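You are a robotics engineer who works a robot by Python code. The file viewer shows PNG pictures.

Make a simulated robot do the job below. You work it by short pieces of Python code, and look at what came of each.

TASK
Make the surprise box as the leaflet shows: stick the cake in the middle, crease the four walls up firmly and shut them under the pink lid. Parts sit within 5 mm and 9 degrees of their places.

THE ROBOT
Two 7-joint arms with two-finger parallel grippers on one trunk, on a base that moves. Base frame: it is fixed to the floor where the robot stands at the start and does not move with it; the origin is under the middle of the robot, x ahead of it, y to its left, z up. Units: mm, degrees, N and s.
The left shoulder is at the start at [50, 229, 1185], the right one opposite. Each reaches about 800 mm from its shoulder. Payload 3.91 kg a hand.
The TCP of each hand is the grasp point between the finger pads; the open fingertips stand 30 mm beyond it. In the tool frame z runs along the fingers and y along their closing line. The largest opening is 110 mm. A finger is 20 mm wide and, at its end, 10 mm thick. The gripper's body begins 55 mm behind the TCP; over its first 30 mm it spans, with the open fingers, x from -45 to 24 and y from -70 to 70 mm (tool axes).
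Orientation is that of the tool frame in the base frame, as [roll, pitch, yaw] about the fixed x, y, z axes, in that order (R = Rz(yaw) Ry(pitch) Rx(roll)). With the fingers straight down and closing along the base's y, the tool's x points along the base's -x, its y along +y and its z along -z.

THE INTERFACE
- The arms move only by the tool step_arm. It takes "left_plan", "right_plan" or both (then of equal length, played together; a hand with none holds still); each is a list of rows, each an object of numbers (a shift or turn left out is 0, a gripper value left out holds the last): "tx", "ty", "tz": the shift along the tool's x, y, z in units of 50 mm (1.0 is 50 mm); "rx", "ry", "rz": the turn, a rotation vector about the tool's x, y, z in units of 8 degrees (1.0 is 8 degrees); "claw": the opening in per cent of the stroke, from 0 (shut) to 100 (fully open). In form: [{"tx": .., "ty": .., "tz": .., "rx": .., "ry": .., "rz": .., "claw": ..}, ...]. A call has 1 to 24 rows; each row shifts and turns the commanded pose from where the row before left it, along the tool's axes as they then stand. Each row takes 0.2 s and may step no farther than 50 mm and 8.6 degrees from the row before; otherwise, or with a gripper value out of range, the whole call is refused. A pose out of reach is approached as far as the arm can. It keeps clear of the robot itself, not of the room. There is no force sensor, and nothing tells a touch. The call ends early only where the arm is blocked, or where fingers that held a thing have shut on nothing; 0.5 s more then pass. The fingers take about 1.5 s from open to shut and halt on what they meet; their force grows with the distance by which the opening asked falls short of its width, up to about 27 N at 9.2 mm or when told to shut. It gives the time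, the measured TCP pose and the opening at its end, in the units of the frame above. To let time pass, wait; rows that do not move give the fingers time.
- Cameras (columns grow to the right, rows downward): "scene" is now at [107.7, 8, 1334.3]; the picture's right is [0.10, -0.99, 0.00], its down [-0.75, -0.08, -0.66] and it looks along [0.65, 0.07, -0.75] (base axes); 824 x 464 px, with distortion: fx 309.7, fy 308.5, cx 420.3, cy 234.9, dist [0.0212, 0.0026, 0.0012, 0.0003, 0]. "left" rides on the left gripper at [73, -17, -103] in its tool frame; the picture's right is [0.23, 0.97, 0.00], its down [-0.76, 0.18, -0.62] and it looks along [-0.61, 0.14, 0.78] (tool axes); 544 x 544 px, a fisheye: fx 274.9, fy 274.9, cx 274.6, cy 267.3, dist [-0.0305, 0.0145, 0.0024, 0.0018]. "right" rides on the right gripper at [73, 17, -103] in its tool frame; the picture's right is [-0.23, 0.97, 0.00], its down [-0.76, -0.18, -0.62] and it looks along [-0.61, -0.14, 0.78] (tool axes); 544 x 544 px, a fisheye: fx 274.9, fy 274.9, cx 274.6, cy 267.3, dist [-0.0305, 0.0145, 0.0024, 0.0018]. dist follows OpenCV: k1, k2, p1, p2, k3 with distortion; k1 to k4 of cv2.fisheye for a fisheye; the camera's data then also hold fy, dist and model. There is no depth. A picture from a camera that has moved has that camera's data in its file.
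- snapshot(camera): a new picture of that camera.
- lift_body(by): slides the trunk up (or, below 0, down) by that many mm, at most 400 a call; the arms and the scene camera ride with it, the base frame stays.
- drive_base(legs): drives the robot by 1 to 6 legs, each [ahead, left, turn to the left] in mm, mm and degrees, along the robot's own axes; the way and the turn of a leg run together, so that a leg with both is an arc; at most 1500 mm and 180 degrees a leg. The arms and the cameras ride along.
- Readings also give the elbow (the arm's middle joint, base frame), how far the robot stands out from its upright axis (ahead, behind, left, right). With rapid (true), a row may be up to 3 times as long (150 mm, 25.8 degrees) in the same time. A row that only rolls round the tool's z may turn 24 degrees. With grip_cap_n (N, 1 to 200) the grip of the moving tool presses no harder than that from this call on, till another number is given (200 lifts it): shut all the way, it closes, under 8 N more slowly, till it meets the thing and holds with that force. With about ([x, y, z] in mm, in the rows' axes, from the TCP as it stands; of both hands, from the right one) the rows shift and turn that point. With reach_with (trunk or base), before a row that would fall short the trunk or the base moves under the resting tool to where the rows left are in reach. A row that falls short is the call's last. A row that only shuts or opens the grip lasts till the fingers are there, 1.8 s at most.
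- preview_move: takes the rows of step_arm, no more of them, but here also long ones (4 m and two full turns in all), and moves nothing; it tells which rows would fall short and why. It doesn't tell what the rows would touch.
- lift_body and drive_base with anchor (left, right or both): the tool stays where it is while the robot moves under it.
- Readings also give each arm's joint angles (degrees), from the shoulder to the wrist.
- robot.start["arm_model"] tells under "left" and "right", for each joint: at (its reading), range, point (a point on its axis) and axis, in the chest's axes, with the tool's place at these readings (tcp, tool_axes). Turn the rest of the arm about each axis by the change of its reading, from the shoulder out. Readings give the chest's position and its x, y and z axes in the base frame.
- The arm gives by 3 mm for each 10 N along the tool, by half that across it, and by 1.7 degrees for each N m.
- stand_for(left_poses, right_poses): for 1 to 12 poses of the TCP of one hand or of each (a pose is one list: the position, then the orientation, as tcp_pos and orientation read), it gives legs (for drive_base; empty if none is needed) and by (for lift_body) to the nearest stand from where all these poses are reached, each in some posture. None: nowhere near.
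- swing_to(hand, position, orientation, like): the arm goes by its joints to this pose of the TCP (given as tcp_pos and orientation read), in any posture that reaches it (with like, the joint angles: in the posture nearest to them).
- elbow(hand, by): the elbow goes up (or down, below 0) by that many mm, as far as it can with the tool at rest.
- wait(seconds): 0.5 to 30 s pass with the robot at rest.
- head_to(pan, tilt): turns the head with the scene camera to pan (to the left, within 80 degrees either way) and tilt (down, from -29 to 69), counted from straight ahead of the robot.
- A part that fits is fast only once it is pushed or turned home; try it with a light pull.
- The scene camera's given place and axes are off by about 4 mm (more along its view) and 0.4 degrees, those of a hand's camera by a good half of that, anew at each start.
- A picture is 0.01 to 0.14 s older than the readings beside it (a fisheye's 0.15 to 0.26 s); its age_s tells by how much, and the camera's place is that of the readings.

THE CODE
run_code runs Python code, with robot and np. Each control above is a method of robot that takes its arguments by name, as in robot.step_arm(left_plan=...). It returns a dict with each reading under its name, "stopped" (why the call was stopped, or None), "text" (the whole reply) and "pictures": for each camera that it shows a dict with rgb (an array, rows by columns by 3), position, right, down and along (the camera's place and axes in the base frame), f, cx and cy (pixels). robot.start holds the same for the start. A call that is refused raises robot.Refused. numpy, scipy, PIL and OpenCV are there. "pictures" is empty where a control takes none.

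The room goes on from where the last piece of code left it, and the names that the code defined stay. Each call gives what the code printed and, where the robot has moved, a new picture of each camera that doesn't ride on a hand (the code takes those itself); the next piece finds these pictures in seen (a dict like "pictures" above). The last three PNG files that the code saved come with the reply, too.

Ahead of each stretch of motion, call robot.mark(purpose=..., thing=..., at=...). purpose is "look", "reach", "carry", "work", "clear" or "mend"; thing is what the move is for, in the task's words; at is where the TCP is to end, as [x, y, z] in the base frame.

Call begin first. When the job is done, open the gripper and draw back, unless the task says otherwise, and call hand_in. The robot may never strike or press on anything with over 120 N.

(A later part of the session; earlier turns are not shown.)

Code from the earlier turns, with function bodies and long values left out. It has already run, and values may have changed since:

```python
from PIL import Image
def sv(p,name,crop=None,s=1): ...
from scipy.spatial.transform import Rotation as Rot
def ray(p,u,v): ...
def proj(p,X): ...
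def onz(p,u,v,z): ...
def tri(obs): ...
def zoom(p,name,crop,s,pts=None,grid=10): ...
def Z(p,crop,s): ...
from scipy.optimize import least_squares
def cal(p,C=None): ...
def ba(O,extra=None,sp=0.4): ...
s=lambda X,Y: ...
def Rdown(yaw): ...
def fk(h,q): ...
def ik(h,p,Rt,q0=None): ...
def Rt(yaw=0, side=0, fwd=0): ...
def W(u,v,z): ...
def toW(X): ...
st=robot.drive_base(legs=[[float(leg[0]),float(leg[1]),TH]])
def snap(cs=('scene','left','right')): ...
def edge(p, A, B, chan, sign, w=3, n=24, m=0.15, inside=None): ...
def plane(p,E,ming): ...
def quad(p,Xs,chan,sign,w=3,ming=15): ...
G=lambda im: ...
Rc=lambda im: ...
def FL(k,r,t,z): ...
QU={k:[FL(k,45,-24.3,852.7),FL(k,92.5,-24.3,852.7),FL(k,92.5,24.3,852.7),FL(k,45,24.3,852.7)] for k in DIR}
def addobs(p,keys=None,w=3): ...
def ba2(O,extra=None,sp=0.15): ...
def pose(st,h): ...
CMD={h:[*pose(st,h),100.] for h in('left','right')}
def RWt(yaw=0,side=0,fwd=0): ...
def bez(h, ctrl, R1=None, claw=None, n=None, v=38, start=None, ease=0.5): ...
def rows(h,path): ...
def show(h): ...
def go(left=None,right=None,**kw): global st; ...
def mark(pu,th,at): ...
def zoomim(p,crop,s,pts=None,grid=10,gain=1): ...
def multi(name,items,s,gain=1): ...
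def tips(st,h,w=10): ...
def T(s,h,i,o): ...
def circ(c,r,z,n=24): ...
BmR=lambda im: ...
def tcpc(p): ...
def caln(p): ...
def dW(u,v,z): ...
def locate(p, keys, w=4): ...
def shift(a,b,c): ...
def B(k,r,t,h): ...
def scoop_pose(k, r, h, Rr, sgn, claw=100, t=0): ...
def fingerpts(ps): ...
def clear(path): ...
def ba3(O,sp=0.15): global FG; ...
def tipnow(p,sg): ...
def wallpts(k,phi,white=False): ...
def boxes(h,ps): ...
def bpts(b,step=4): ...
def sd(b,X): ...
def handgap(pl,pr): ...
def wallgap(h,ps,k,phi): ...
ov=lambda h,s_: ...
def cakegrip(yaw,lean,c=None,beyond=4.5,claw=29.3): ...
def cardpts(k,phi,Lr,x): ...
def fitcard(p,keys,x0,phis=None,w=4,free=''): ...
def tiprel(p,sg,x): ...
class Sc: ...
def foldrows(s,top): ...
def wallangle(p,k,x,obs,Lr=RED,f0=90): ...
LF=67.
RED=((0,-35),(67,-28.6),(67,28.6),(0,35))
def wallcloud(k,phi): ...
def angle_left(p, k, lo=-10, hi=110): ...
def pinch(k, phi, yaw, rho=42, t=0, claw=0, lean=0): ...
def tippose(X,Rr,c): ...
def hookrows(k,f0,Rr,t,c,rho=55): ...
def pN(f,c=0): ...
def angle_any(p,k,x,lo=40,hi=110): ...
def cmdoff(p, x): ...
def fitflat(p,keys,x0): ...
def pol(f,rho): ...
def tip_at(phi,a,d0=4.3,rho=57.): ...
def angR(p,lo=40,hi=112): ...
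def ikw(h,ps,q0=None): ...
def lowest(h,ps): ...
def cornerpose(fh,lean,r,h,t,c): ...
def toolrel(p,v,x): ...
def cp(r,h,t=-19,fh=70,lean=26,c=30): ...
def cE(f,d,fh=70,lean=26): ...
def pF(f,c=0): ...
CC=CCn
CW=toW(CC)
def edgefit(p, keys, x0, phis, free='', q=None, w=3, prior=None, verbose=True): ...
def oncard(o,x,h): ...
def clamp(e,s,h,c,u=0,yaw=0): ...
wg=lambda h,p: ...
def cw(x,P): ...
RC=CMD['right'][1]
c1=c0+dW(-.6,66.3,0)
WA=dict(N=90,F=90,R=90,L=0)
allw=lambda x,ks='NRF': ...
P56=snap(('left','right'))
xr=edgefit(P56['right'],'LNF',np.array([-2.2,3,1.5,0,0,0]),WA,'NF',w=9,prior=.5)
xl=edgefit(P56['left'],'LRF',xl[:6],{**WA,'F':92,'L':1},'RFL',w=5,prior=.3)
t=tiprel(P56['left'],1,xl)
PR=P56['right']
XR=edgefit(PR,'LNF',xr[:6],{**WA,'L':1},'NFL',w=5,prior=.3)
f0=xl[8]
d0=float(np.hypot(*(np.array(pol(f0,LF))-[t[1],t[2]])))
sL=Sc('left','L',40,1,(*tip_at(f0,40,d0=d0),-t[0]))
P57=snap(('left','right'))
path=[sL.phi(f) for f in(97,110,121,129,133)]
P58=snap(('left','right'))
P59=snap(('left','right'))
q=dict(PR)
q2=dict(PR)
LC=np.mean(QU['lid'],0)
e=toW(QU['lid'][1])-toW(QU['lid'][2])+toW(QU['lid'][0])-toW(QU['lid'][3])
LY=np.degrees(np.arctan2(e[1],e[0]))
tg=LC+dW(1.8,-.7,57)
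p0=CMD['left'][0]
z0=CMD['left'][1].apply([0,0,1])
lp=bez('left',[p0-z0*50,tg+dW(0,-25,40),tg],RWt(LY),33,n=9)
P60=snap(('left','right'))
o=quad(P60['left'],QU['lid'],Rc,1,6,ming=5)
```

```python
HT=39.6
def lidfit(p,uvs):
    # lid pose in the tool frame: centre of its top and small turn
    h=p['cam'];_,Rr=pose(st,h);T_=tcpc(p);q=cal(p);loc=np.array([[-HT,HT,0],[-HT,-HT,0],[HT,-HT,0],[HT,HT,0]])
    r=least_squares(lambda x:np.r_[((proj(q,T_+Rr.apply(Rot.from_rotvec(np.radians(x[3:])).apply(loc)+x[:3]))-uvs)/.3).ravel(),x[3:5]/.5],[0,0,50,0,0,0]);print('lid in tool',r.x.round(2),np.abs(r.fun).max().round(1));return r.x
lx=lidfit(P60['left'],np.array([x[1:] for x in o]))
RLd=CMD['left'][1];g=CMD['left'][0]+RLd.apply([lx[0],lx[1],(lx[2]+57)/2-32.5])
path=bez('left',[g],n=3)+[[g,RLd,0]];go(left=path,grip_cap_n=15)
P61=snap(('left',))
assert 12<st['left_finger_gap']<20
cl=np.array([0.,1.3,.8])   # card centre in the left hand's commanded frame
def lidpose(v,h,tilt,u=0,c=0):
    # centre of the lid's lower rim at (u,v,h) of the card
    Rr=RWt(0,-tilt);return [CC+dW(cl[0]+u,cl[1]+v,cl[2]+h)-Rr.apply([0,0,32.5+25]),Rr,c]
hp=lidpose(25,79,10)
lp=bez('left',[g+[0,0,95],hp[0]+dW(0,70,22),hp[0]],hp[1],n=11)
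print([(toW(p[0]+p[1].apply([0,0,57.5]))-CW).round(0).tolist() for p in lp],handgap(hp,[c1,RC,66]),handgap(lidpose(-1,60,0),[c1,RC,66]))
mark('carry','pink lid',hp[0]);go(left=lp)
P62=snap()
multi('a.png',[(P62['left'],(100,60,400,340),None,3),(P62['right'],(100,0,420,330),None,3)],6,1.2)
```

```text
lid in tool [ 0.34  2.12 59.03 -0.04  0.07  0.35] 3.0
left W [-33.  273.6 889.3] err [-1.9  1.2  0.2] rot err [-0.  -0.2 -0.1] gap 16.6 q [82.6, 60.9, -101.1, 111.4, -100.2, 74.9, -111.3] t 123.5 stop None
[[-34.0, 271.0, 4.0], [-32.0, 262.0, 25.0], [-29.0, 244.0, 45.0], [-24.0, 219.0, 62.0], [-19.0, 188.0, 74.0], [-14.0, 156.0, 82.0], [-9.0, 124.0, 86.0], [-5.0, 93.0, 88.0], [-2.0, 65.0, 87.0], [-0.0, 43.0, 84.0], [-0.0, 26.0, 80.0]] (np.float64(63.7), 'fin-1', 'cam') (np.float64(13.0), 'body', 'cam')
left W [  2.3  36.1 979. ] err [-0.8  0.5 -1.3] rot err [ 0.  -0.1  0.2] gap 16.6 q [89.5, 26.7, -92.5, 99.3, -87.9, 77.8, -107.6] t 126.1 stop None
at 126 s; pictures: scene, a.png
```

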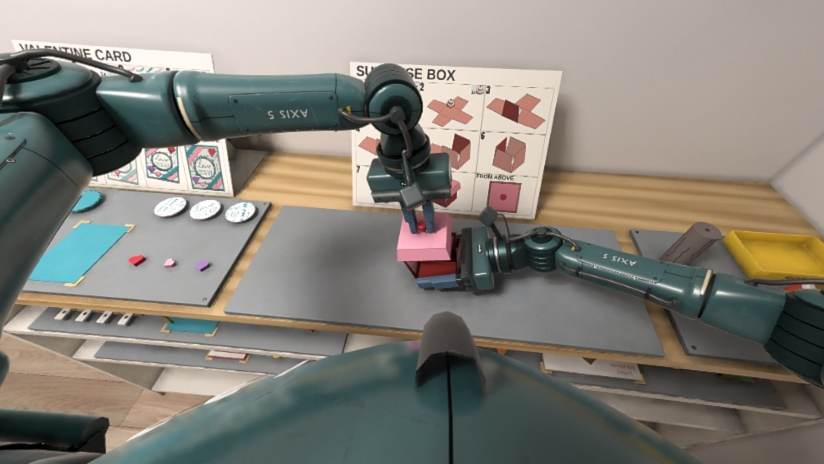

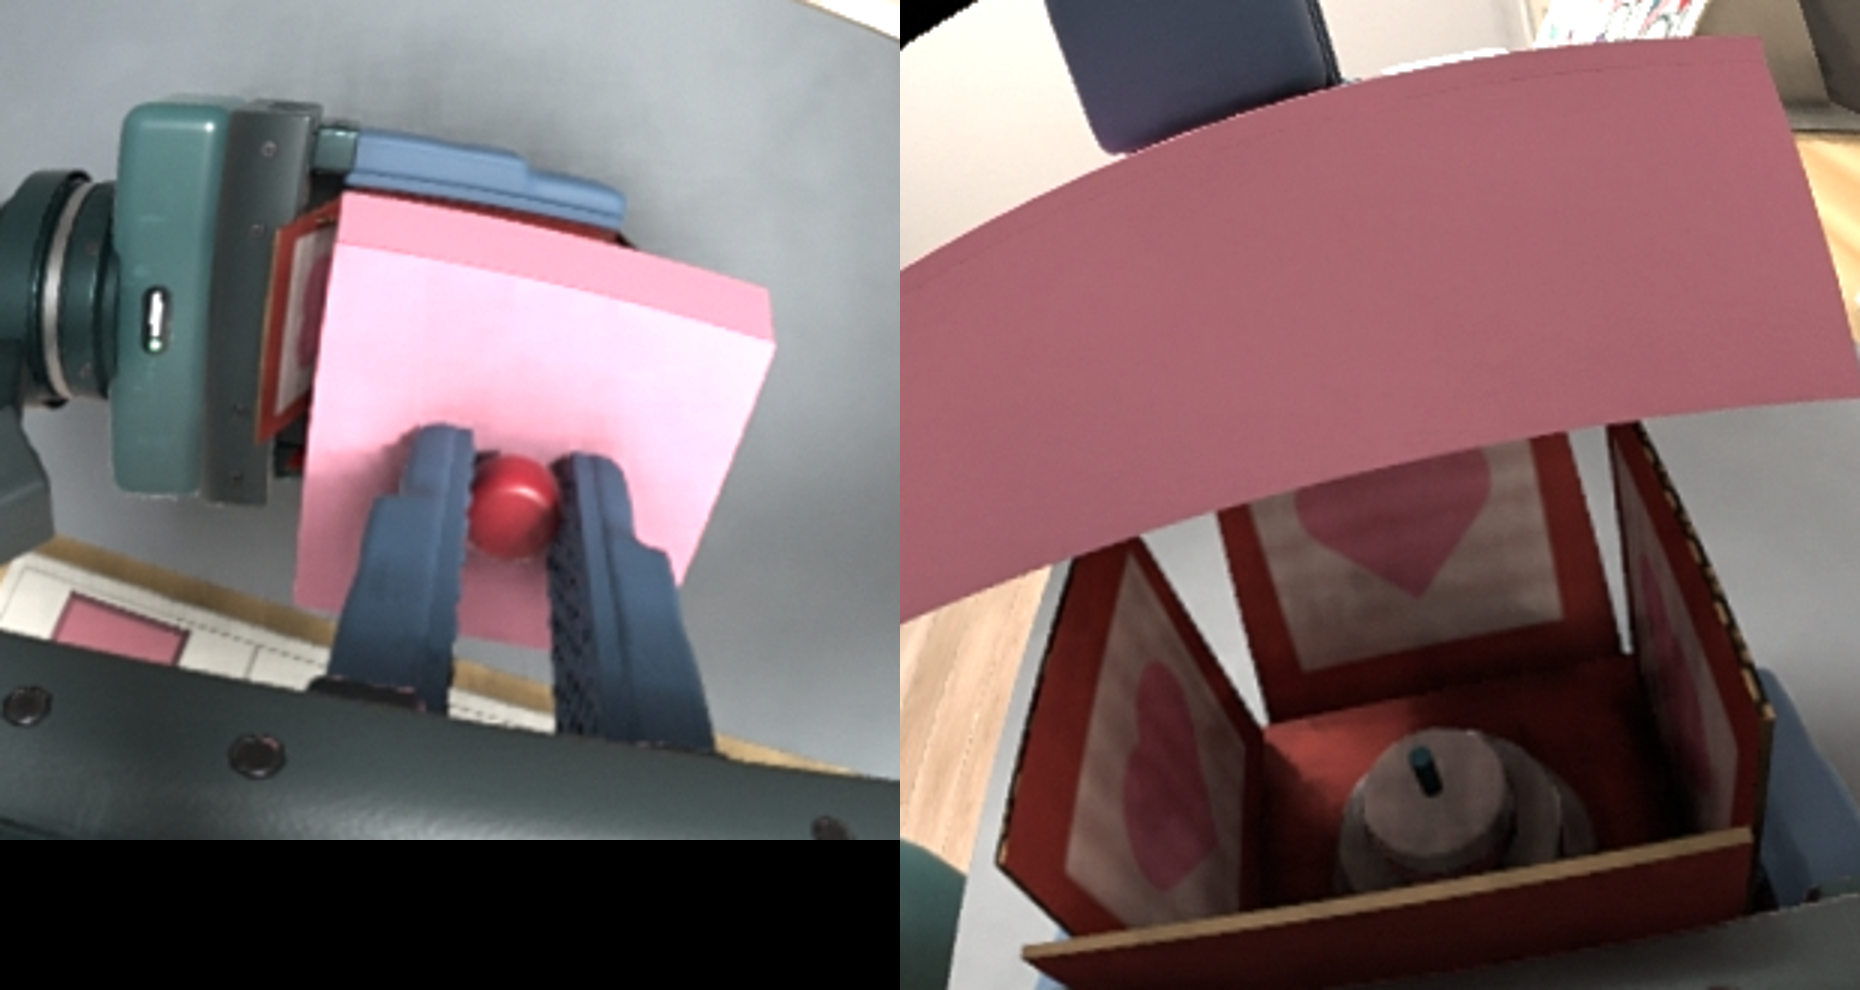

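```python
HB=44.1
def lidpts(u,v,h,tilt,yaw=0):
    Rr=Rot.from_euler('z',yaw,degrees=True)*Rot.from_euler('x',-tilt,degrees=True)
    return Rr.apply([[a*w,b*w,z] for w,z in((HT,25),(HB,0)) for a,b in((1,1),(1,-1),(-1,-1),(-1,1))])+[u,v,h]
q=dict(PR);q['rgb']=P59['right']['rgb'];XR2=edgefit(q,'LNF',XR[:6],{'N':92.7,'F':93.6,'L':67.5},'NFL',w=4,prior=.3)
q=dict(PR);q['rgb']=P62['right']['rgb']
a=Z(P62['left'],(100,60),3)
lx=lidfit(P62['left'],np.array([x[1:] for x in [(0,*proj(cal(P62['left']),tcpc(P62['left'])+pose(st,'left')[1].apply([-HT,HT,33.5]))[0]),a(294,604),a(336,241),a(776,344)]]))
# card seen by the left camera: top corners of the right wall, foot corner of the front and left walls
r=least_squares(lambda x:np.r_[np.concatenate([proj(cal(P62['left']),cw(np.r_[x,0,0,0],P))[0]-uv[1:] for P,uv in(([-28.6,-37.5,66.2],a(277,232)),([28.6,-37.5,66.2],a(256,443)),([-35,37.5,-.5],a(622,232)))])/.7,(x[2]-1.5)/1.5],[0,0,0]);print(r.x,r.fun)
xl=np.r_[r.x,0,0,0];print('rim centre by left cam',toolrel(P62['left'],lx[:3]+[0,0,25],xl))
Lp=lidpts(0,25,79,10)
def wire(P,n=12):
    E=[(0,1),(1,2),(2,3),(3,0),(4,5),(5,6),(6,7),(7,4),(0,4),(1,5),(2,6),(3,7)]
    return np.concatenate([P[i]+np.linspace(0,1,n)[:,None]*(P[j]-P[i]) for i,j in E])
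XS=np.array([-.5,1.5,0,0,0,0])
multi('a.png',[(q,(40,0,480,330),cw(XR2,wire(Lp)[[*range(12,24),*range(60,72)]]),3)],6,1.2)
multi('b.png',[(P62['scene'],(385,205,475,300),np.concatenate([cw(XS,Lp[[0,1,2,3,6,7]]),cardpts('N',92.7,RED,XS),cardpts('L',67.5,RED,XS)[2:]]),10)],6,1.3)
```

```text
right {'L': 64, 'N': 45, 'F': 23} rms 1.28 [-2.11  3.53  1.48 -0.06 -0.24 -0.13 93.28 92.87 66.51]
lid in tool [ 0.04  0.17 32.62  0.43  0.56  0.17] 1.1
[-0.57 -0.91  1.33] [ 0.5  -0.81 -0.4   0.45 -0.28  0.53 -0.11]
rim centre by left cam [-0.21 27.71 78.1 ]
at 126 s; pictures: a.png, b.png
```

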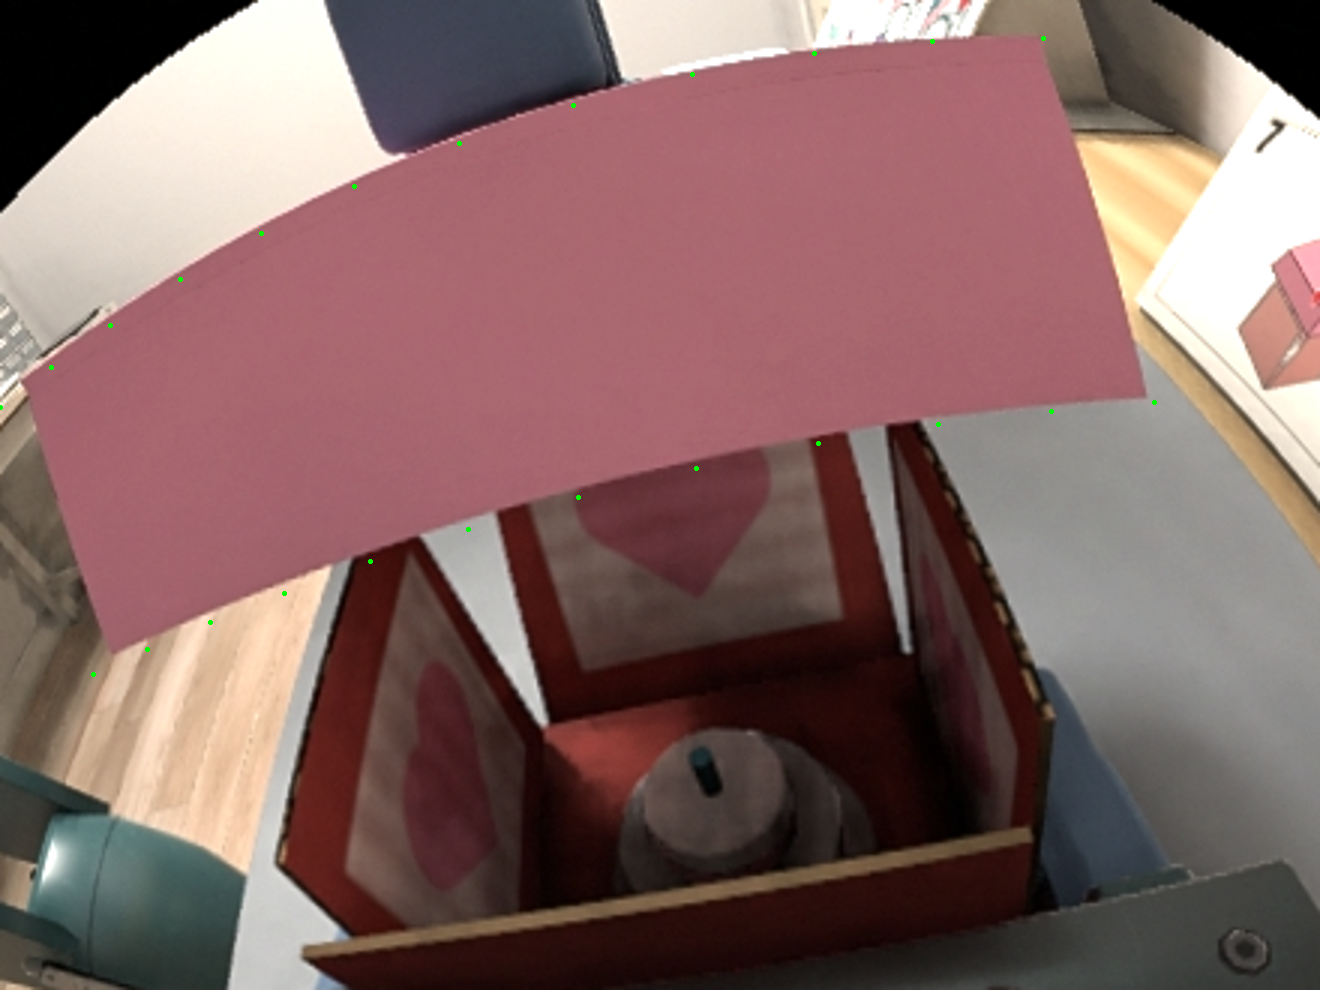

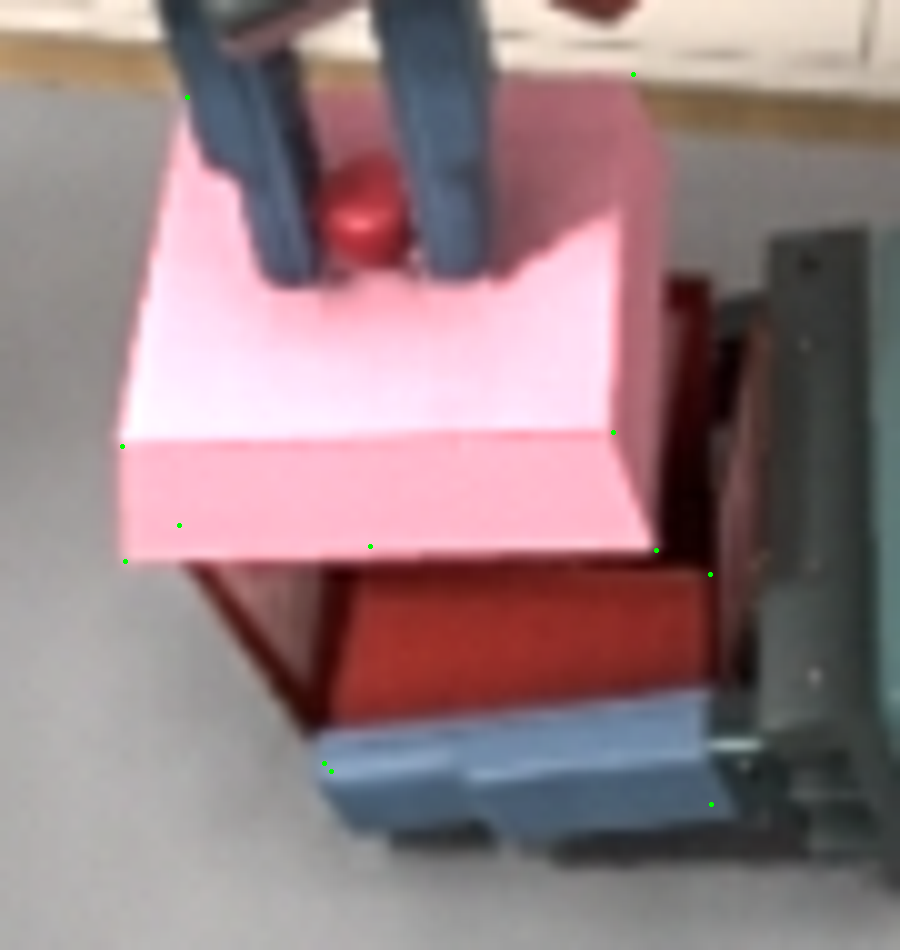

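```python
P=snap()
multi('a.png',[(P['scene'],(365,170,495,310),None,6)],6)
Image.fromarray(np.hstack([P['left']['rgb'],P['right']['rgb']])).resize((1632,816),Image.LANCZOS).save('b.png')
print(cl)
```

```text
[0.  1.3 0.8]
at 126 s; pictures: a.png, b.png
```

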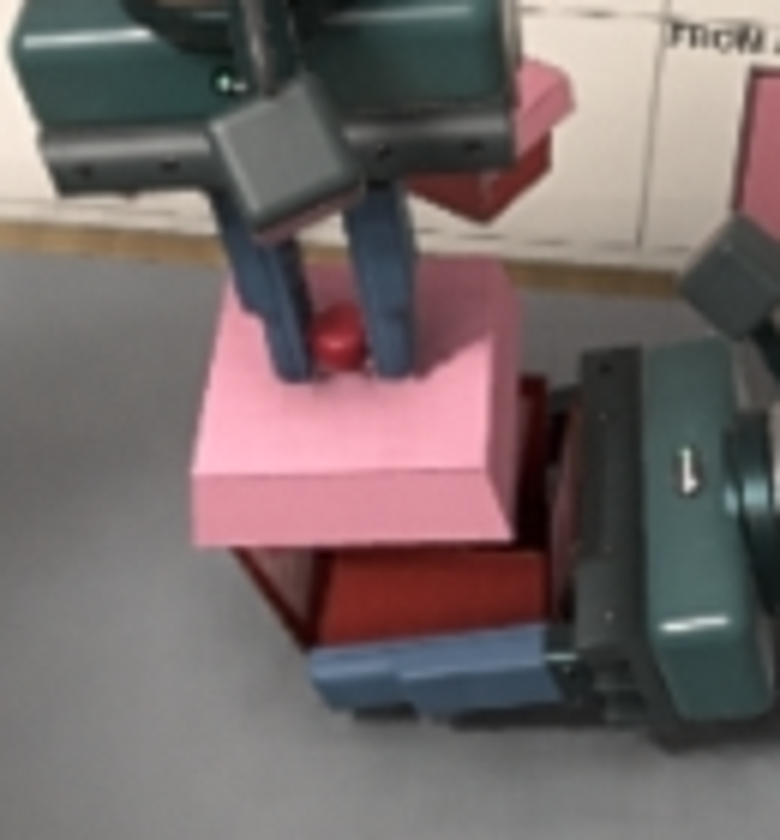

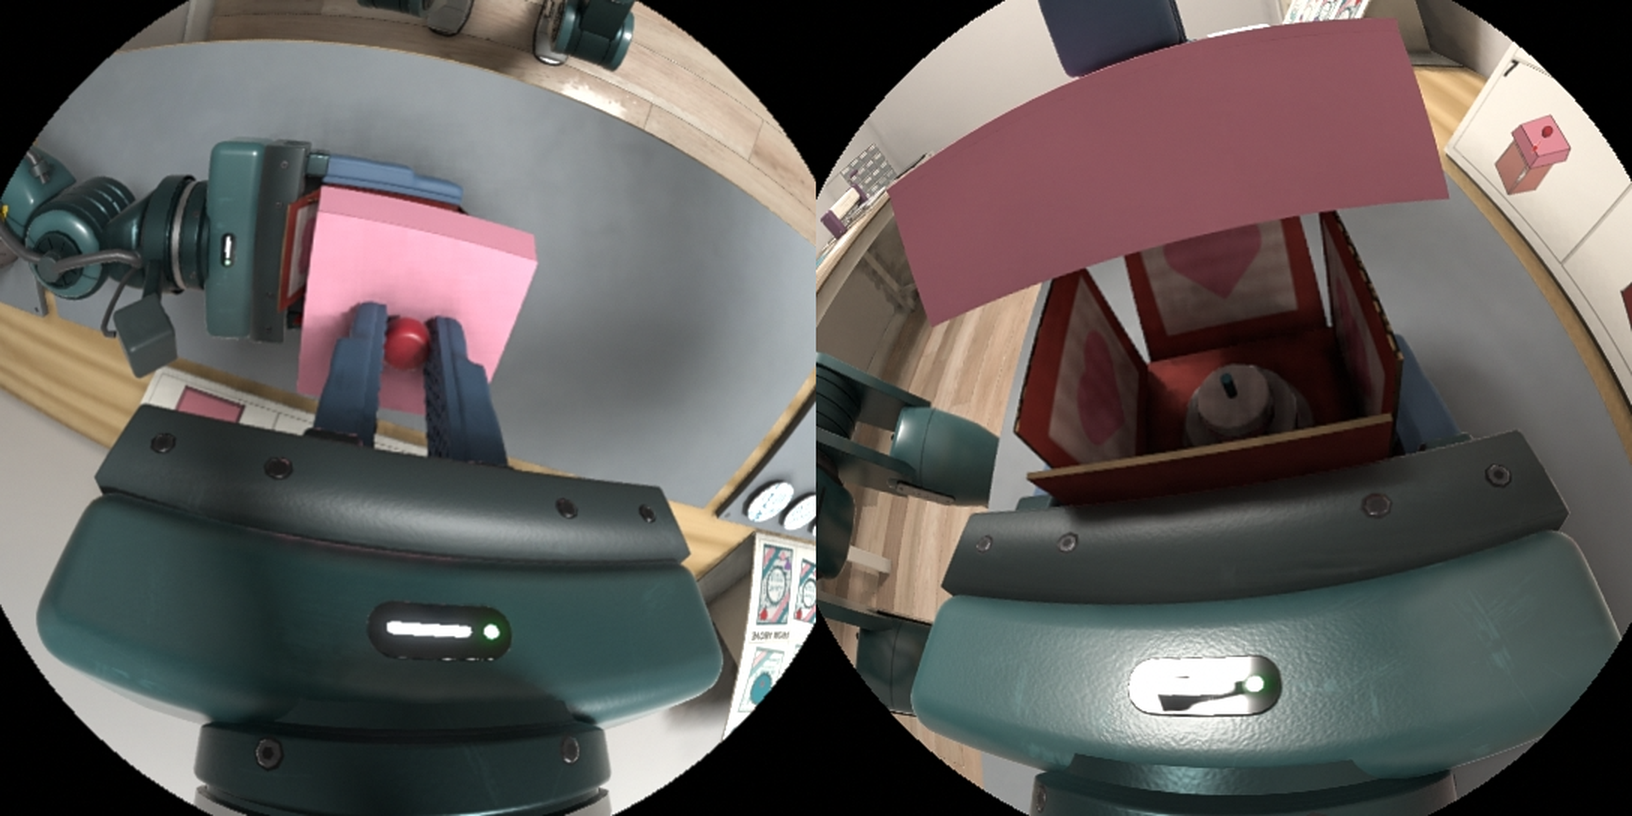

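```python
path=[lidpose(25,73,10),lidpose(24.7,67,10),lidpose(24,63.7,10),lidpose(20.5,63.8,10),lidpose(16,65,10),lidpose(11,66,10),lidpose(6,66.6,10),lidpose(1.5,67,10),lidpose(-2,67,10)]
for p_ in path: print(handgap([p_[0],p_[1],15],[CMD['right'][0],CMD['right'][1],66]))
mark('work','pink lid',path[-1][0])
go(left=path)
P=snap()
multi('a.png',[(P['scene'],(365,170,495,310),None,6),(P['scene'],(365,170,495,310),cw(XS,wire(lidpts(-2,0,0,0)*0+lidpts(0,-1,67,10))),6)],6)
Image.fromarray(np.hstack([P['left']['rgb'],P['right']['rgb']])).resize((1632,816),Image.LANCZOS).save('b.png')
print(st['right_finger_gap'])
```

```text
(np.float64(55.4), 'fin-1', 'cam')
(np.float64(55.5), 'fin-1', 'cam')
(np.float64(55.1), 'body', 'cam')
(np.float64(51.8), 'fin-1', 'cam')
(np.float64(47.2), 'fin-1', 'cam')
(np.float64(42.1), 'fin-1', 'cam')
(np.float64(37.0), 'fin-1', 'cam')
(np.float64(32.5), 'fin-1', 'cam')
(np.float64(29.1), 'fin-1', 'cam')
left W [  1.4   8.4 967.8] err [-1.8 -0.1 -0.5] rot err [ 0.  -0.1  0.2] gap 16.6 q [88.2, 21.8, -93.0, 96.2, -89.4, 76.8, -105.7] t 128.2 stop None
72.6
at 128 s; pictures: scene, a.png, b.png
```

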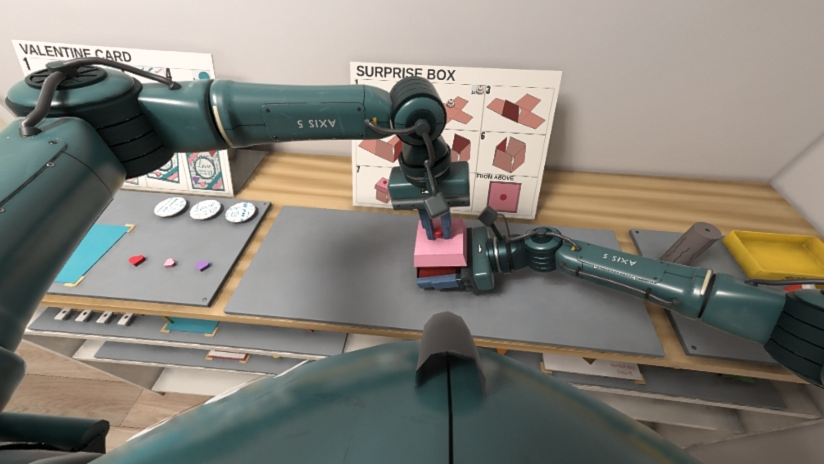

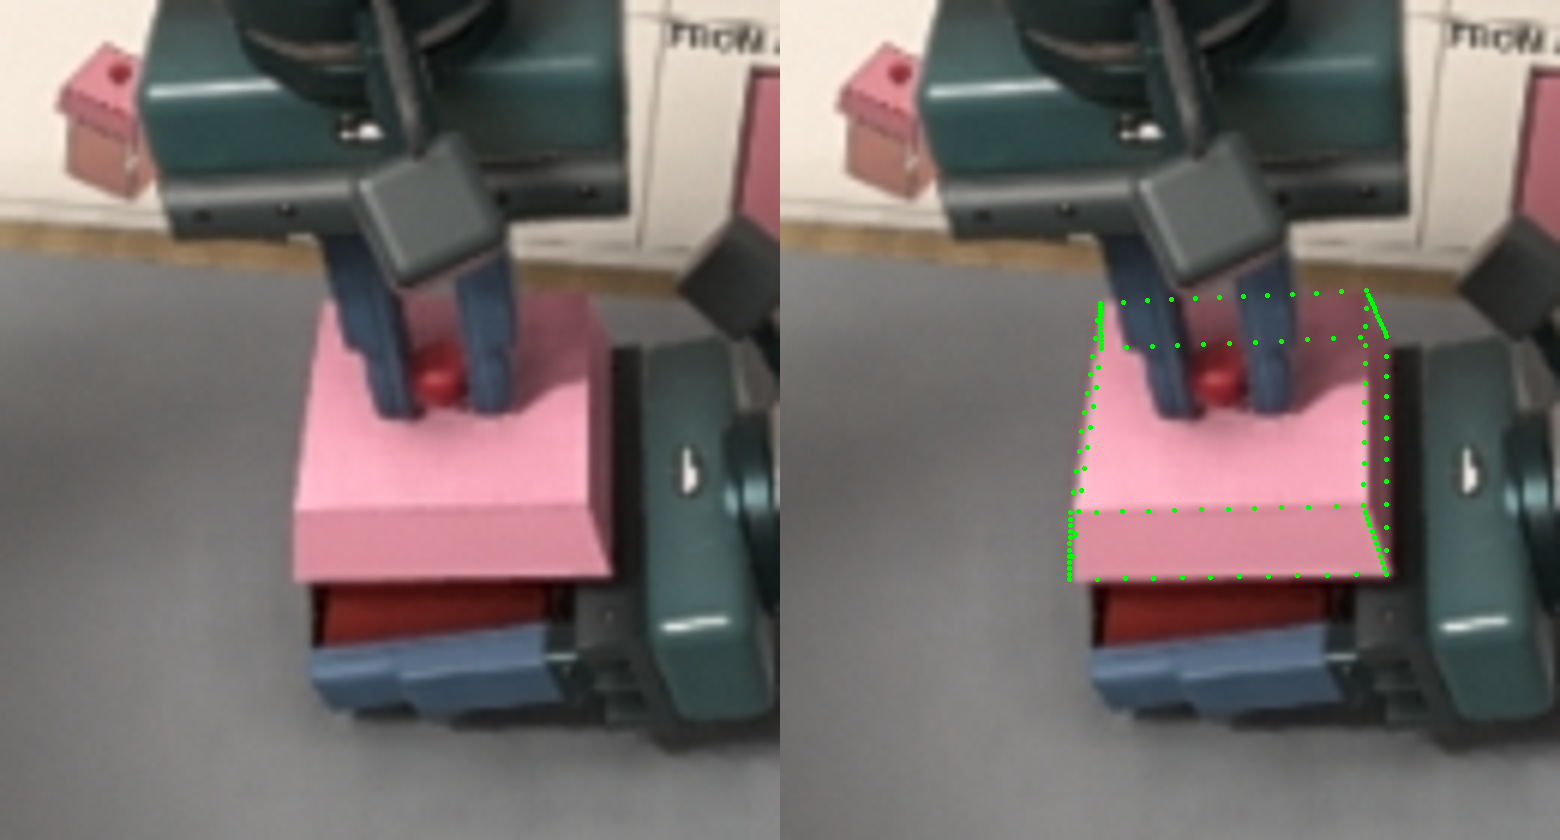

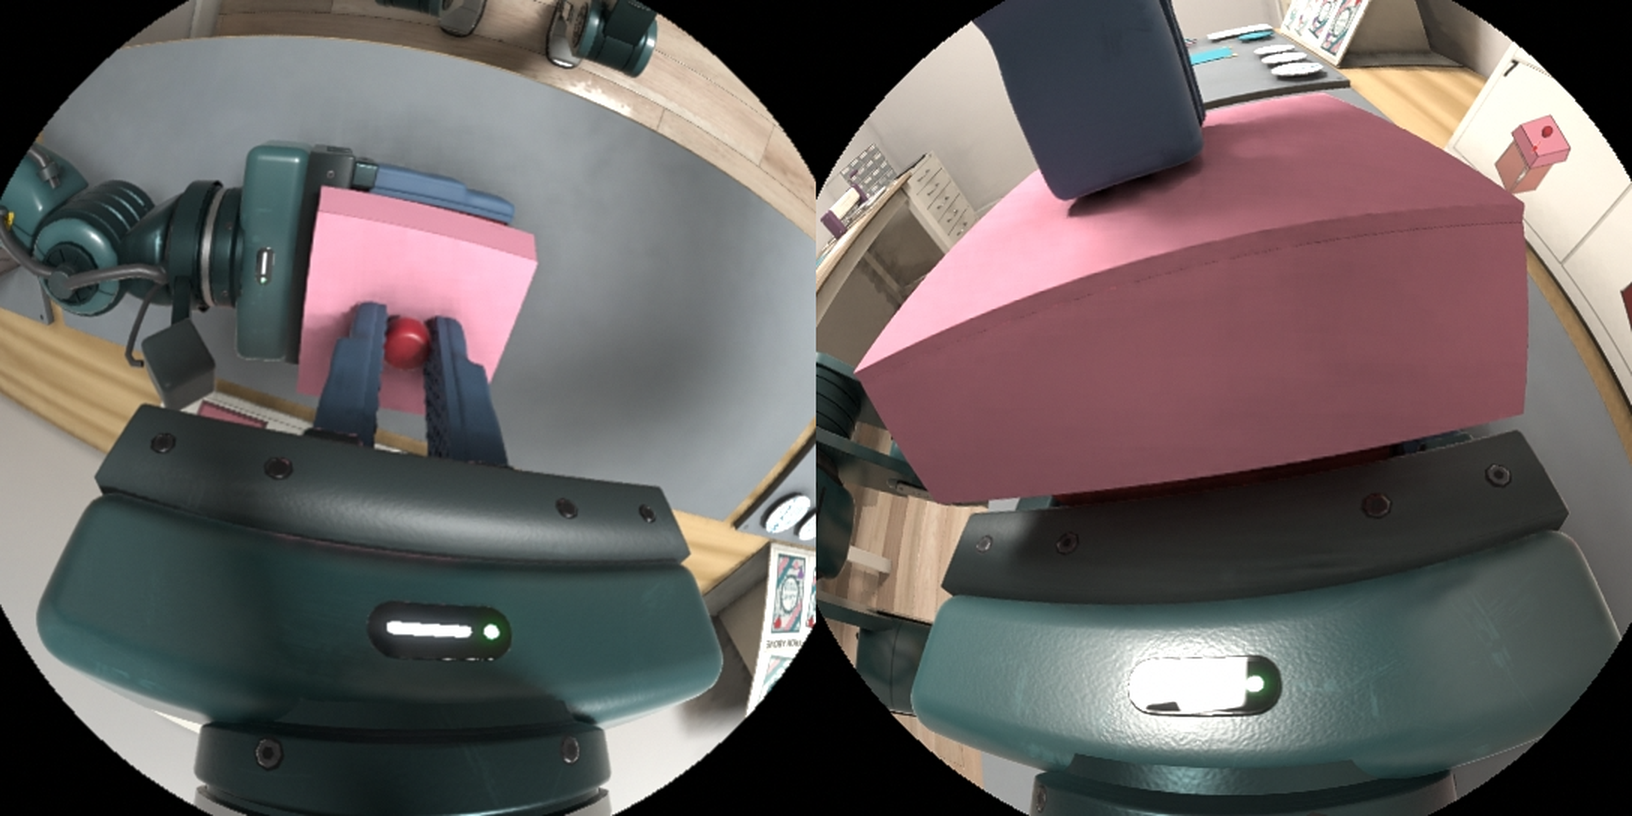

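```python
path=[lidpose(-1.8,65.5,7.5),lidpose(-1.5,63.4,4),lidpose(-1.2,61.7,1.2),lidpose(-1,60.8,0)]
for p_ in path: print(handgap([p_[0],p_[1],15],[CMD['right'][0],CMD['right'][1],66]))
mark('work','pink lid',path[-1][0])
go(left=path)
P=snap()
multi('a.png',[(P['scene'],(375,170,505,310),None,6),(P['scene'],(375,170,505,310),cw(XS,wire(lidpts(0,-1,60.8,0))),6)],6)
Image.fromarray(np.hstack([P['left']['rgb'],P['right']['rgb']])).resize((1632,816),Image.LANCZOS).save('b.png')
print(st['right_finger_gap'])
```

```text
(np.float64(27.2), 'fin-1', 'cam')
(np.float64(22.8), 'body', 'cam')
(np.float64(16.5), 'body', 'cam')
(np.float64(13.8), 'body', 'cam')
left W [  2.9  -0.5 962.2] err [-0.2 -0.1 -0.7] rot err [0.2 0.1 0.3] gap 16.6 q [90.5, 14.0, -96.3, 90.5, -89.5, 84.1, -103.4] t 129.3 stop None
72.6
at 130 s; pictures: scene, a.png, b.png
```

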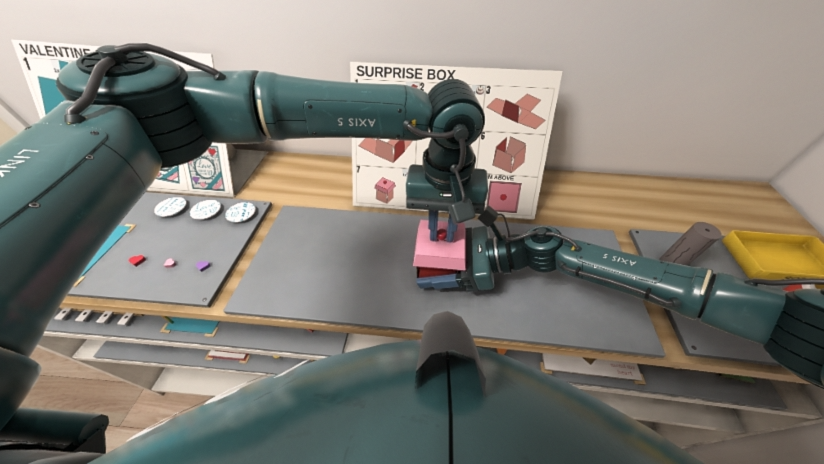

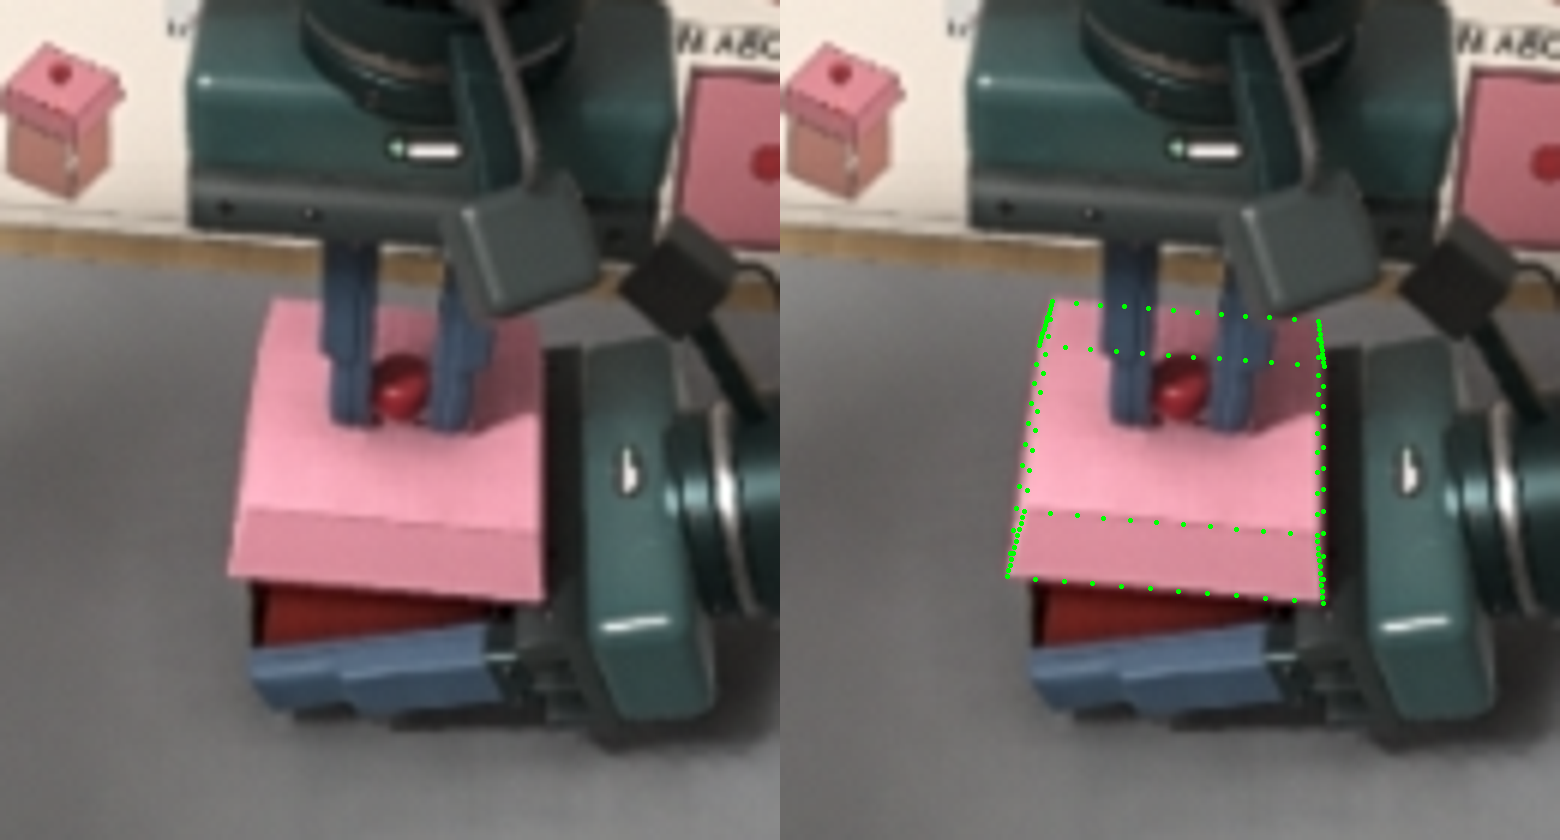

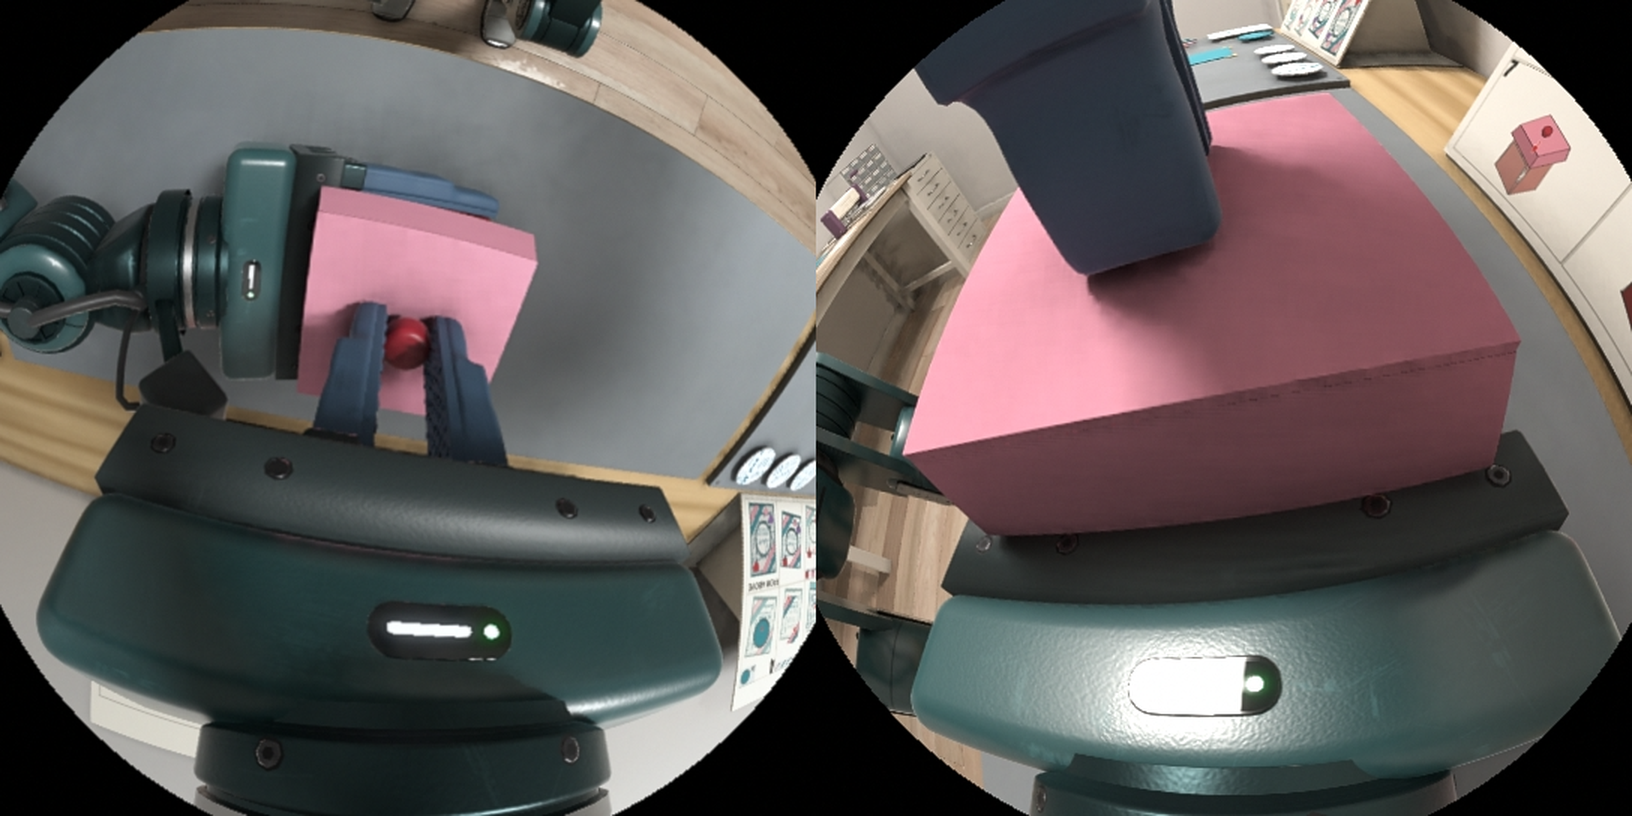

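```python
p0,R0,_=CMD['right']
tgt=clamp(20,-72,14,88)
print(toW(p0)-CW, toW(tgt[0])-CW, np.degrees((R0.inv()*tgt[1]).as_rotvec()))
path=[[p0,R0,88]]+bez('right',[p0+dW(0,-50,0),tgt[0]],R0,88,n=6,ease=.9)
mark('clear','walls',tgt[0])
go(right=path,grip_cap_n=200)
P=snap()
multi('a.png',[(P['scene'],(375,170,505,310),None,6),(P['right'],(150,150,400,400),None,4)],6)
Image.fromarray(np.hstack([P['left']['rgb'],P['right']['rgb']])).resize((1632,816),Image.LANCZOS).save('b.png')
print(st['left_finger_gap'])
```

```text
[-1.1   8.11 14.76] [   0.   -100.19   24.26] [ 0. -0.  0.]
right W [   2.4 -102.7  869.1] err [-0.7 -1.8  1. ] rot err [-0.2 -0.1 -0.1] gap 96.7 q [53.3, 48.6, -83.6, 86.8, -30.6, 45.2, -101.8] t 131.7 stop None
16.6
at 132 s; pictures: scene, a.png, b.png
```

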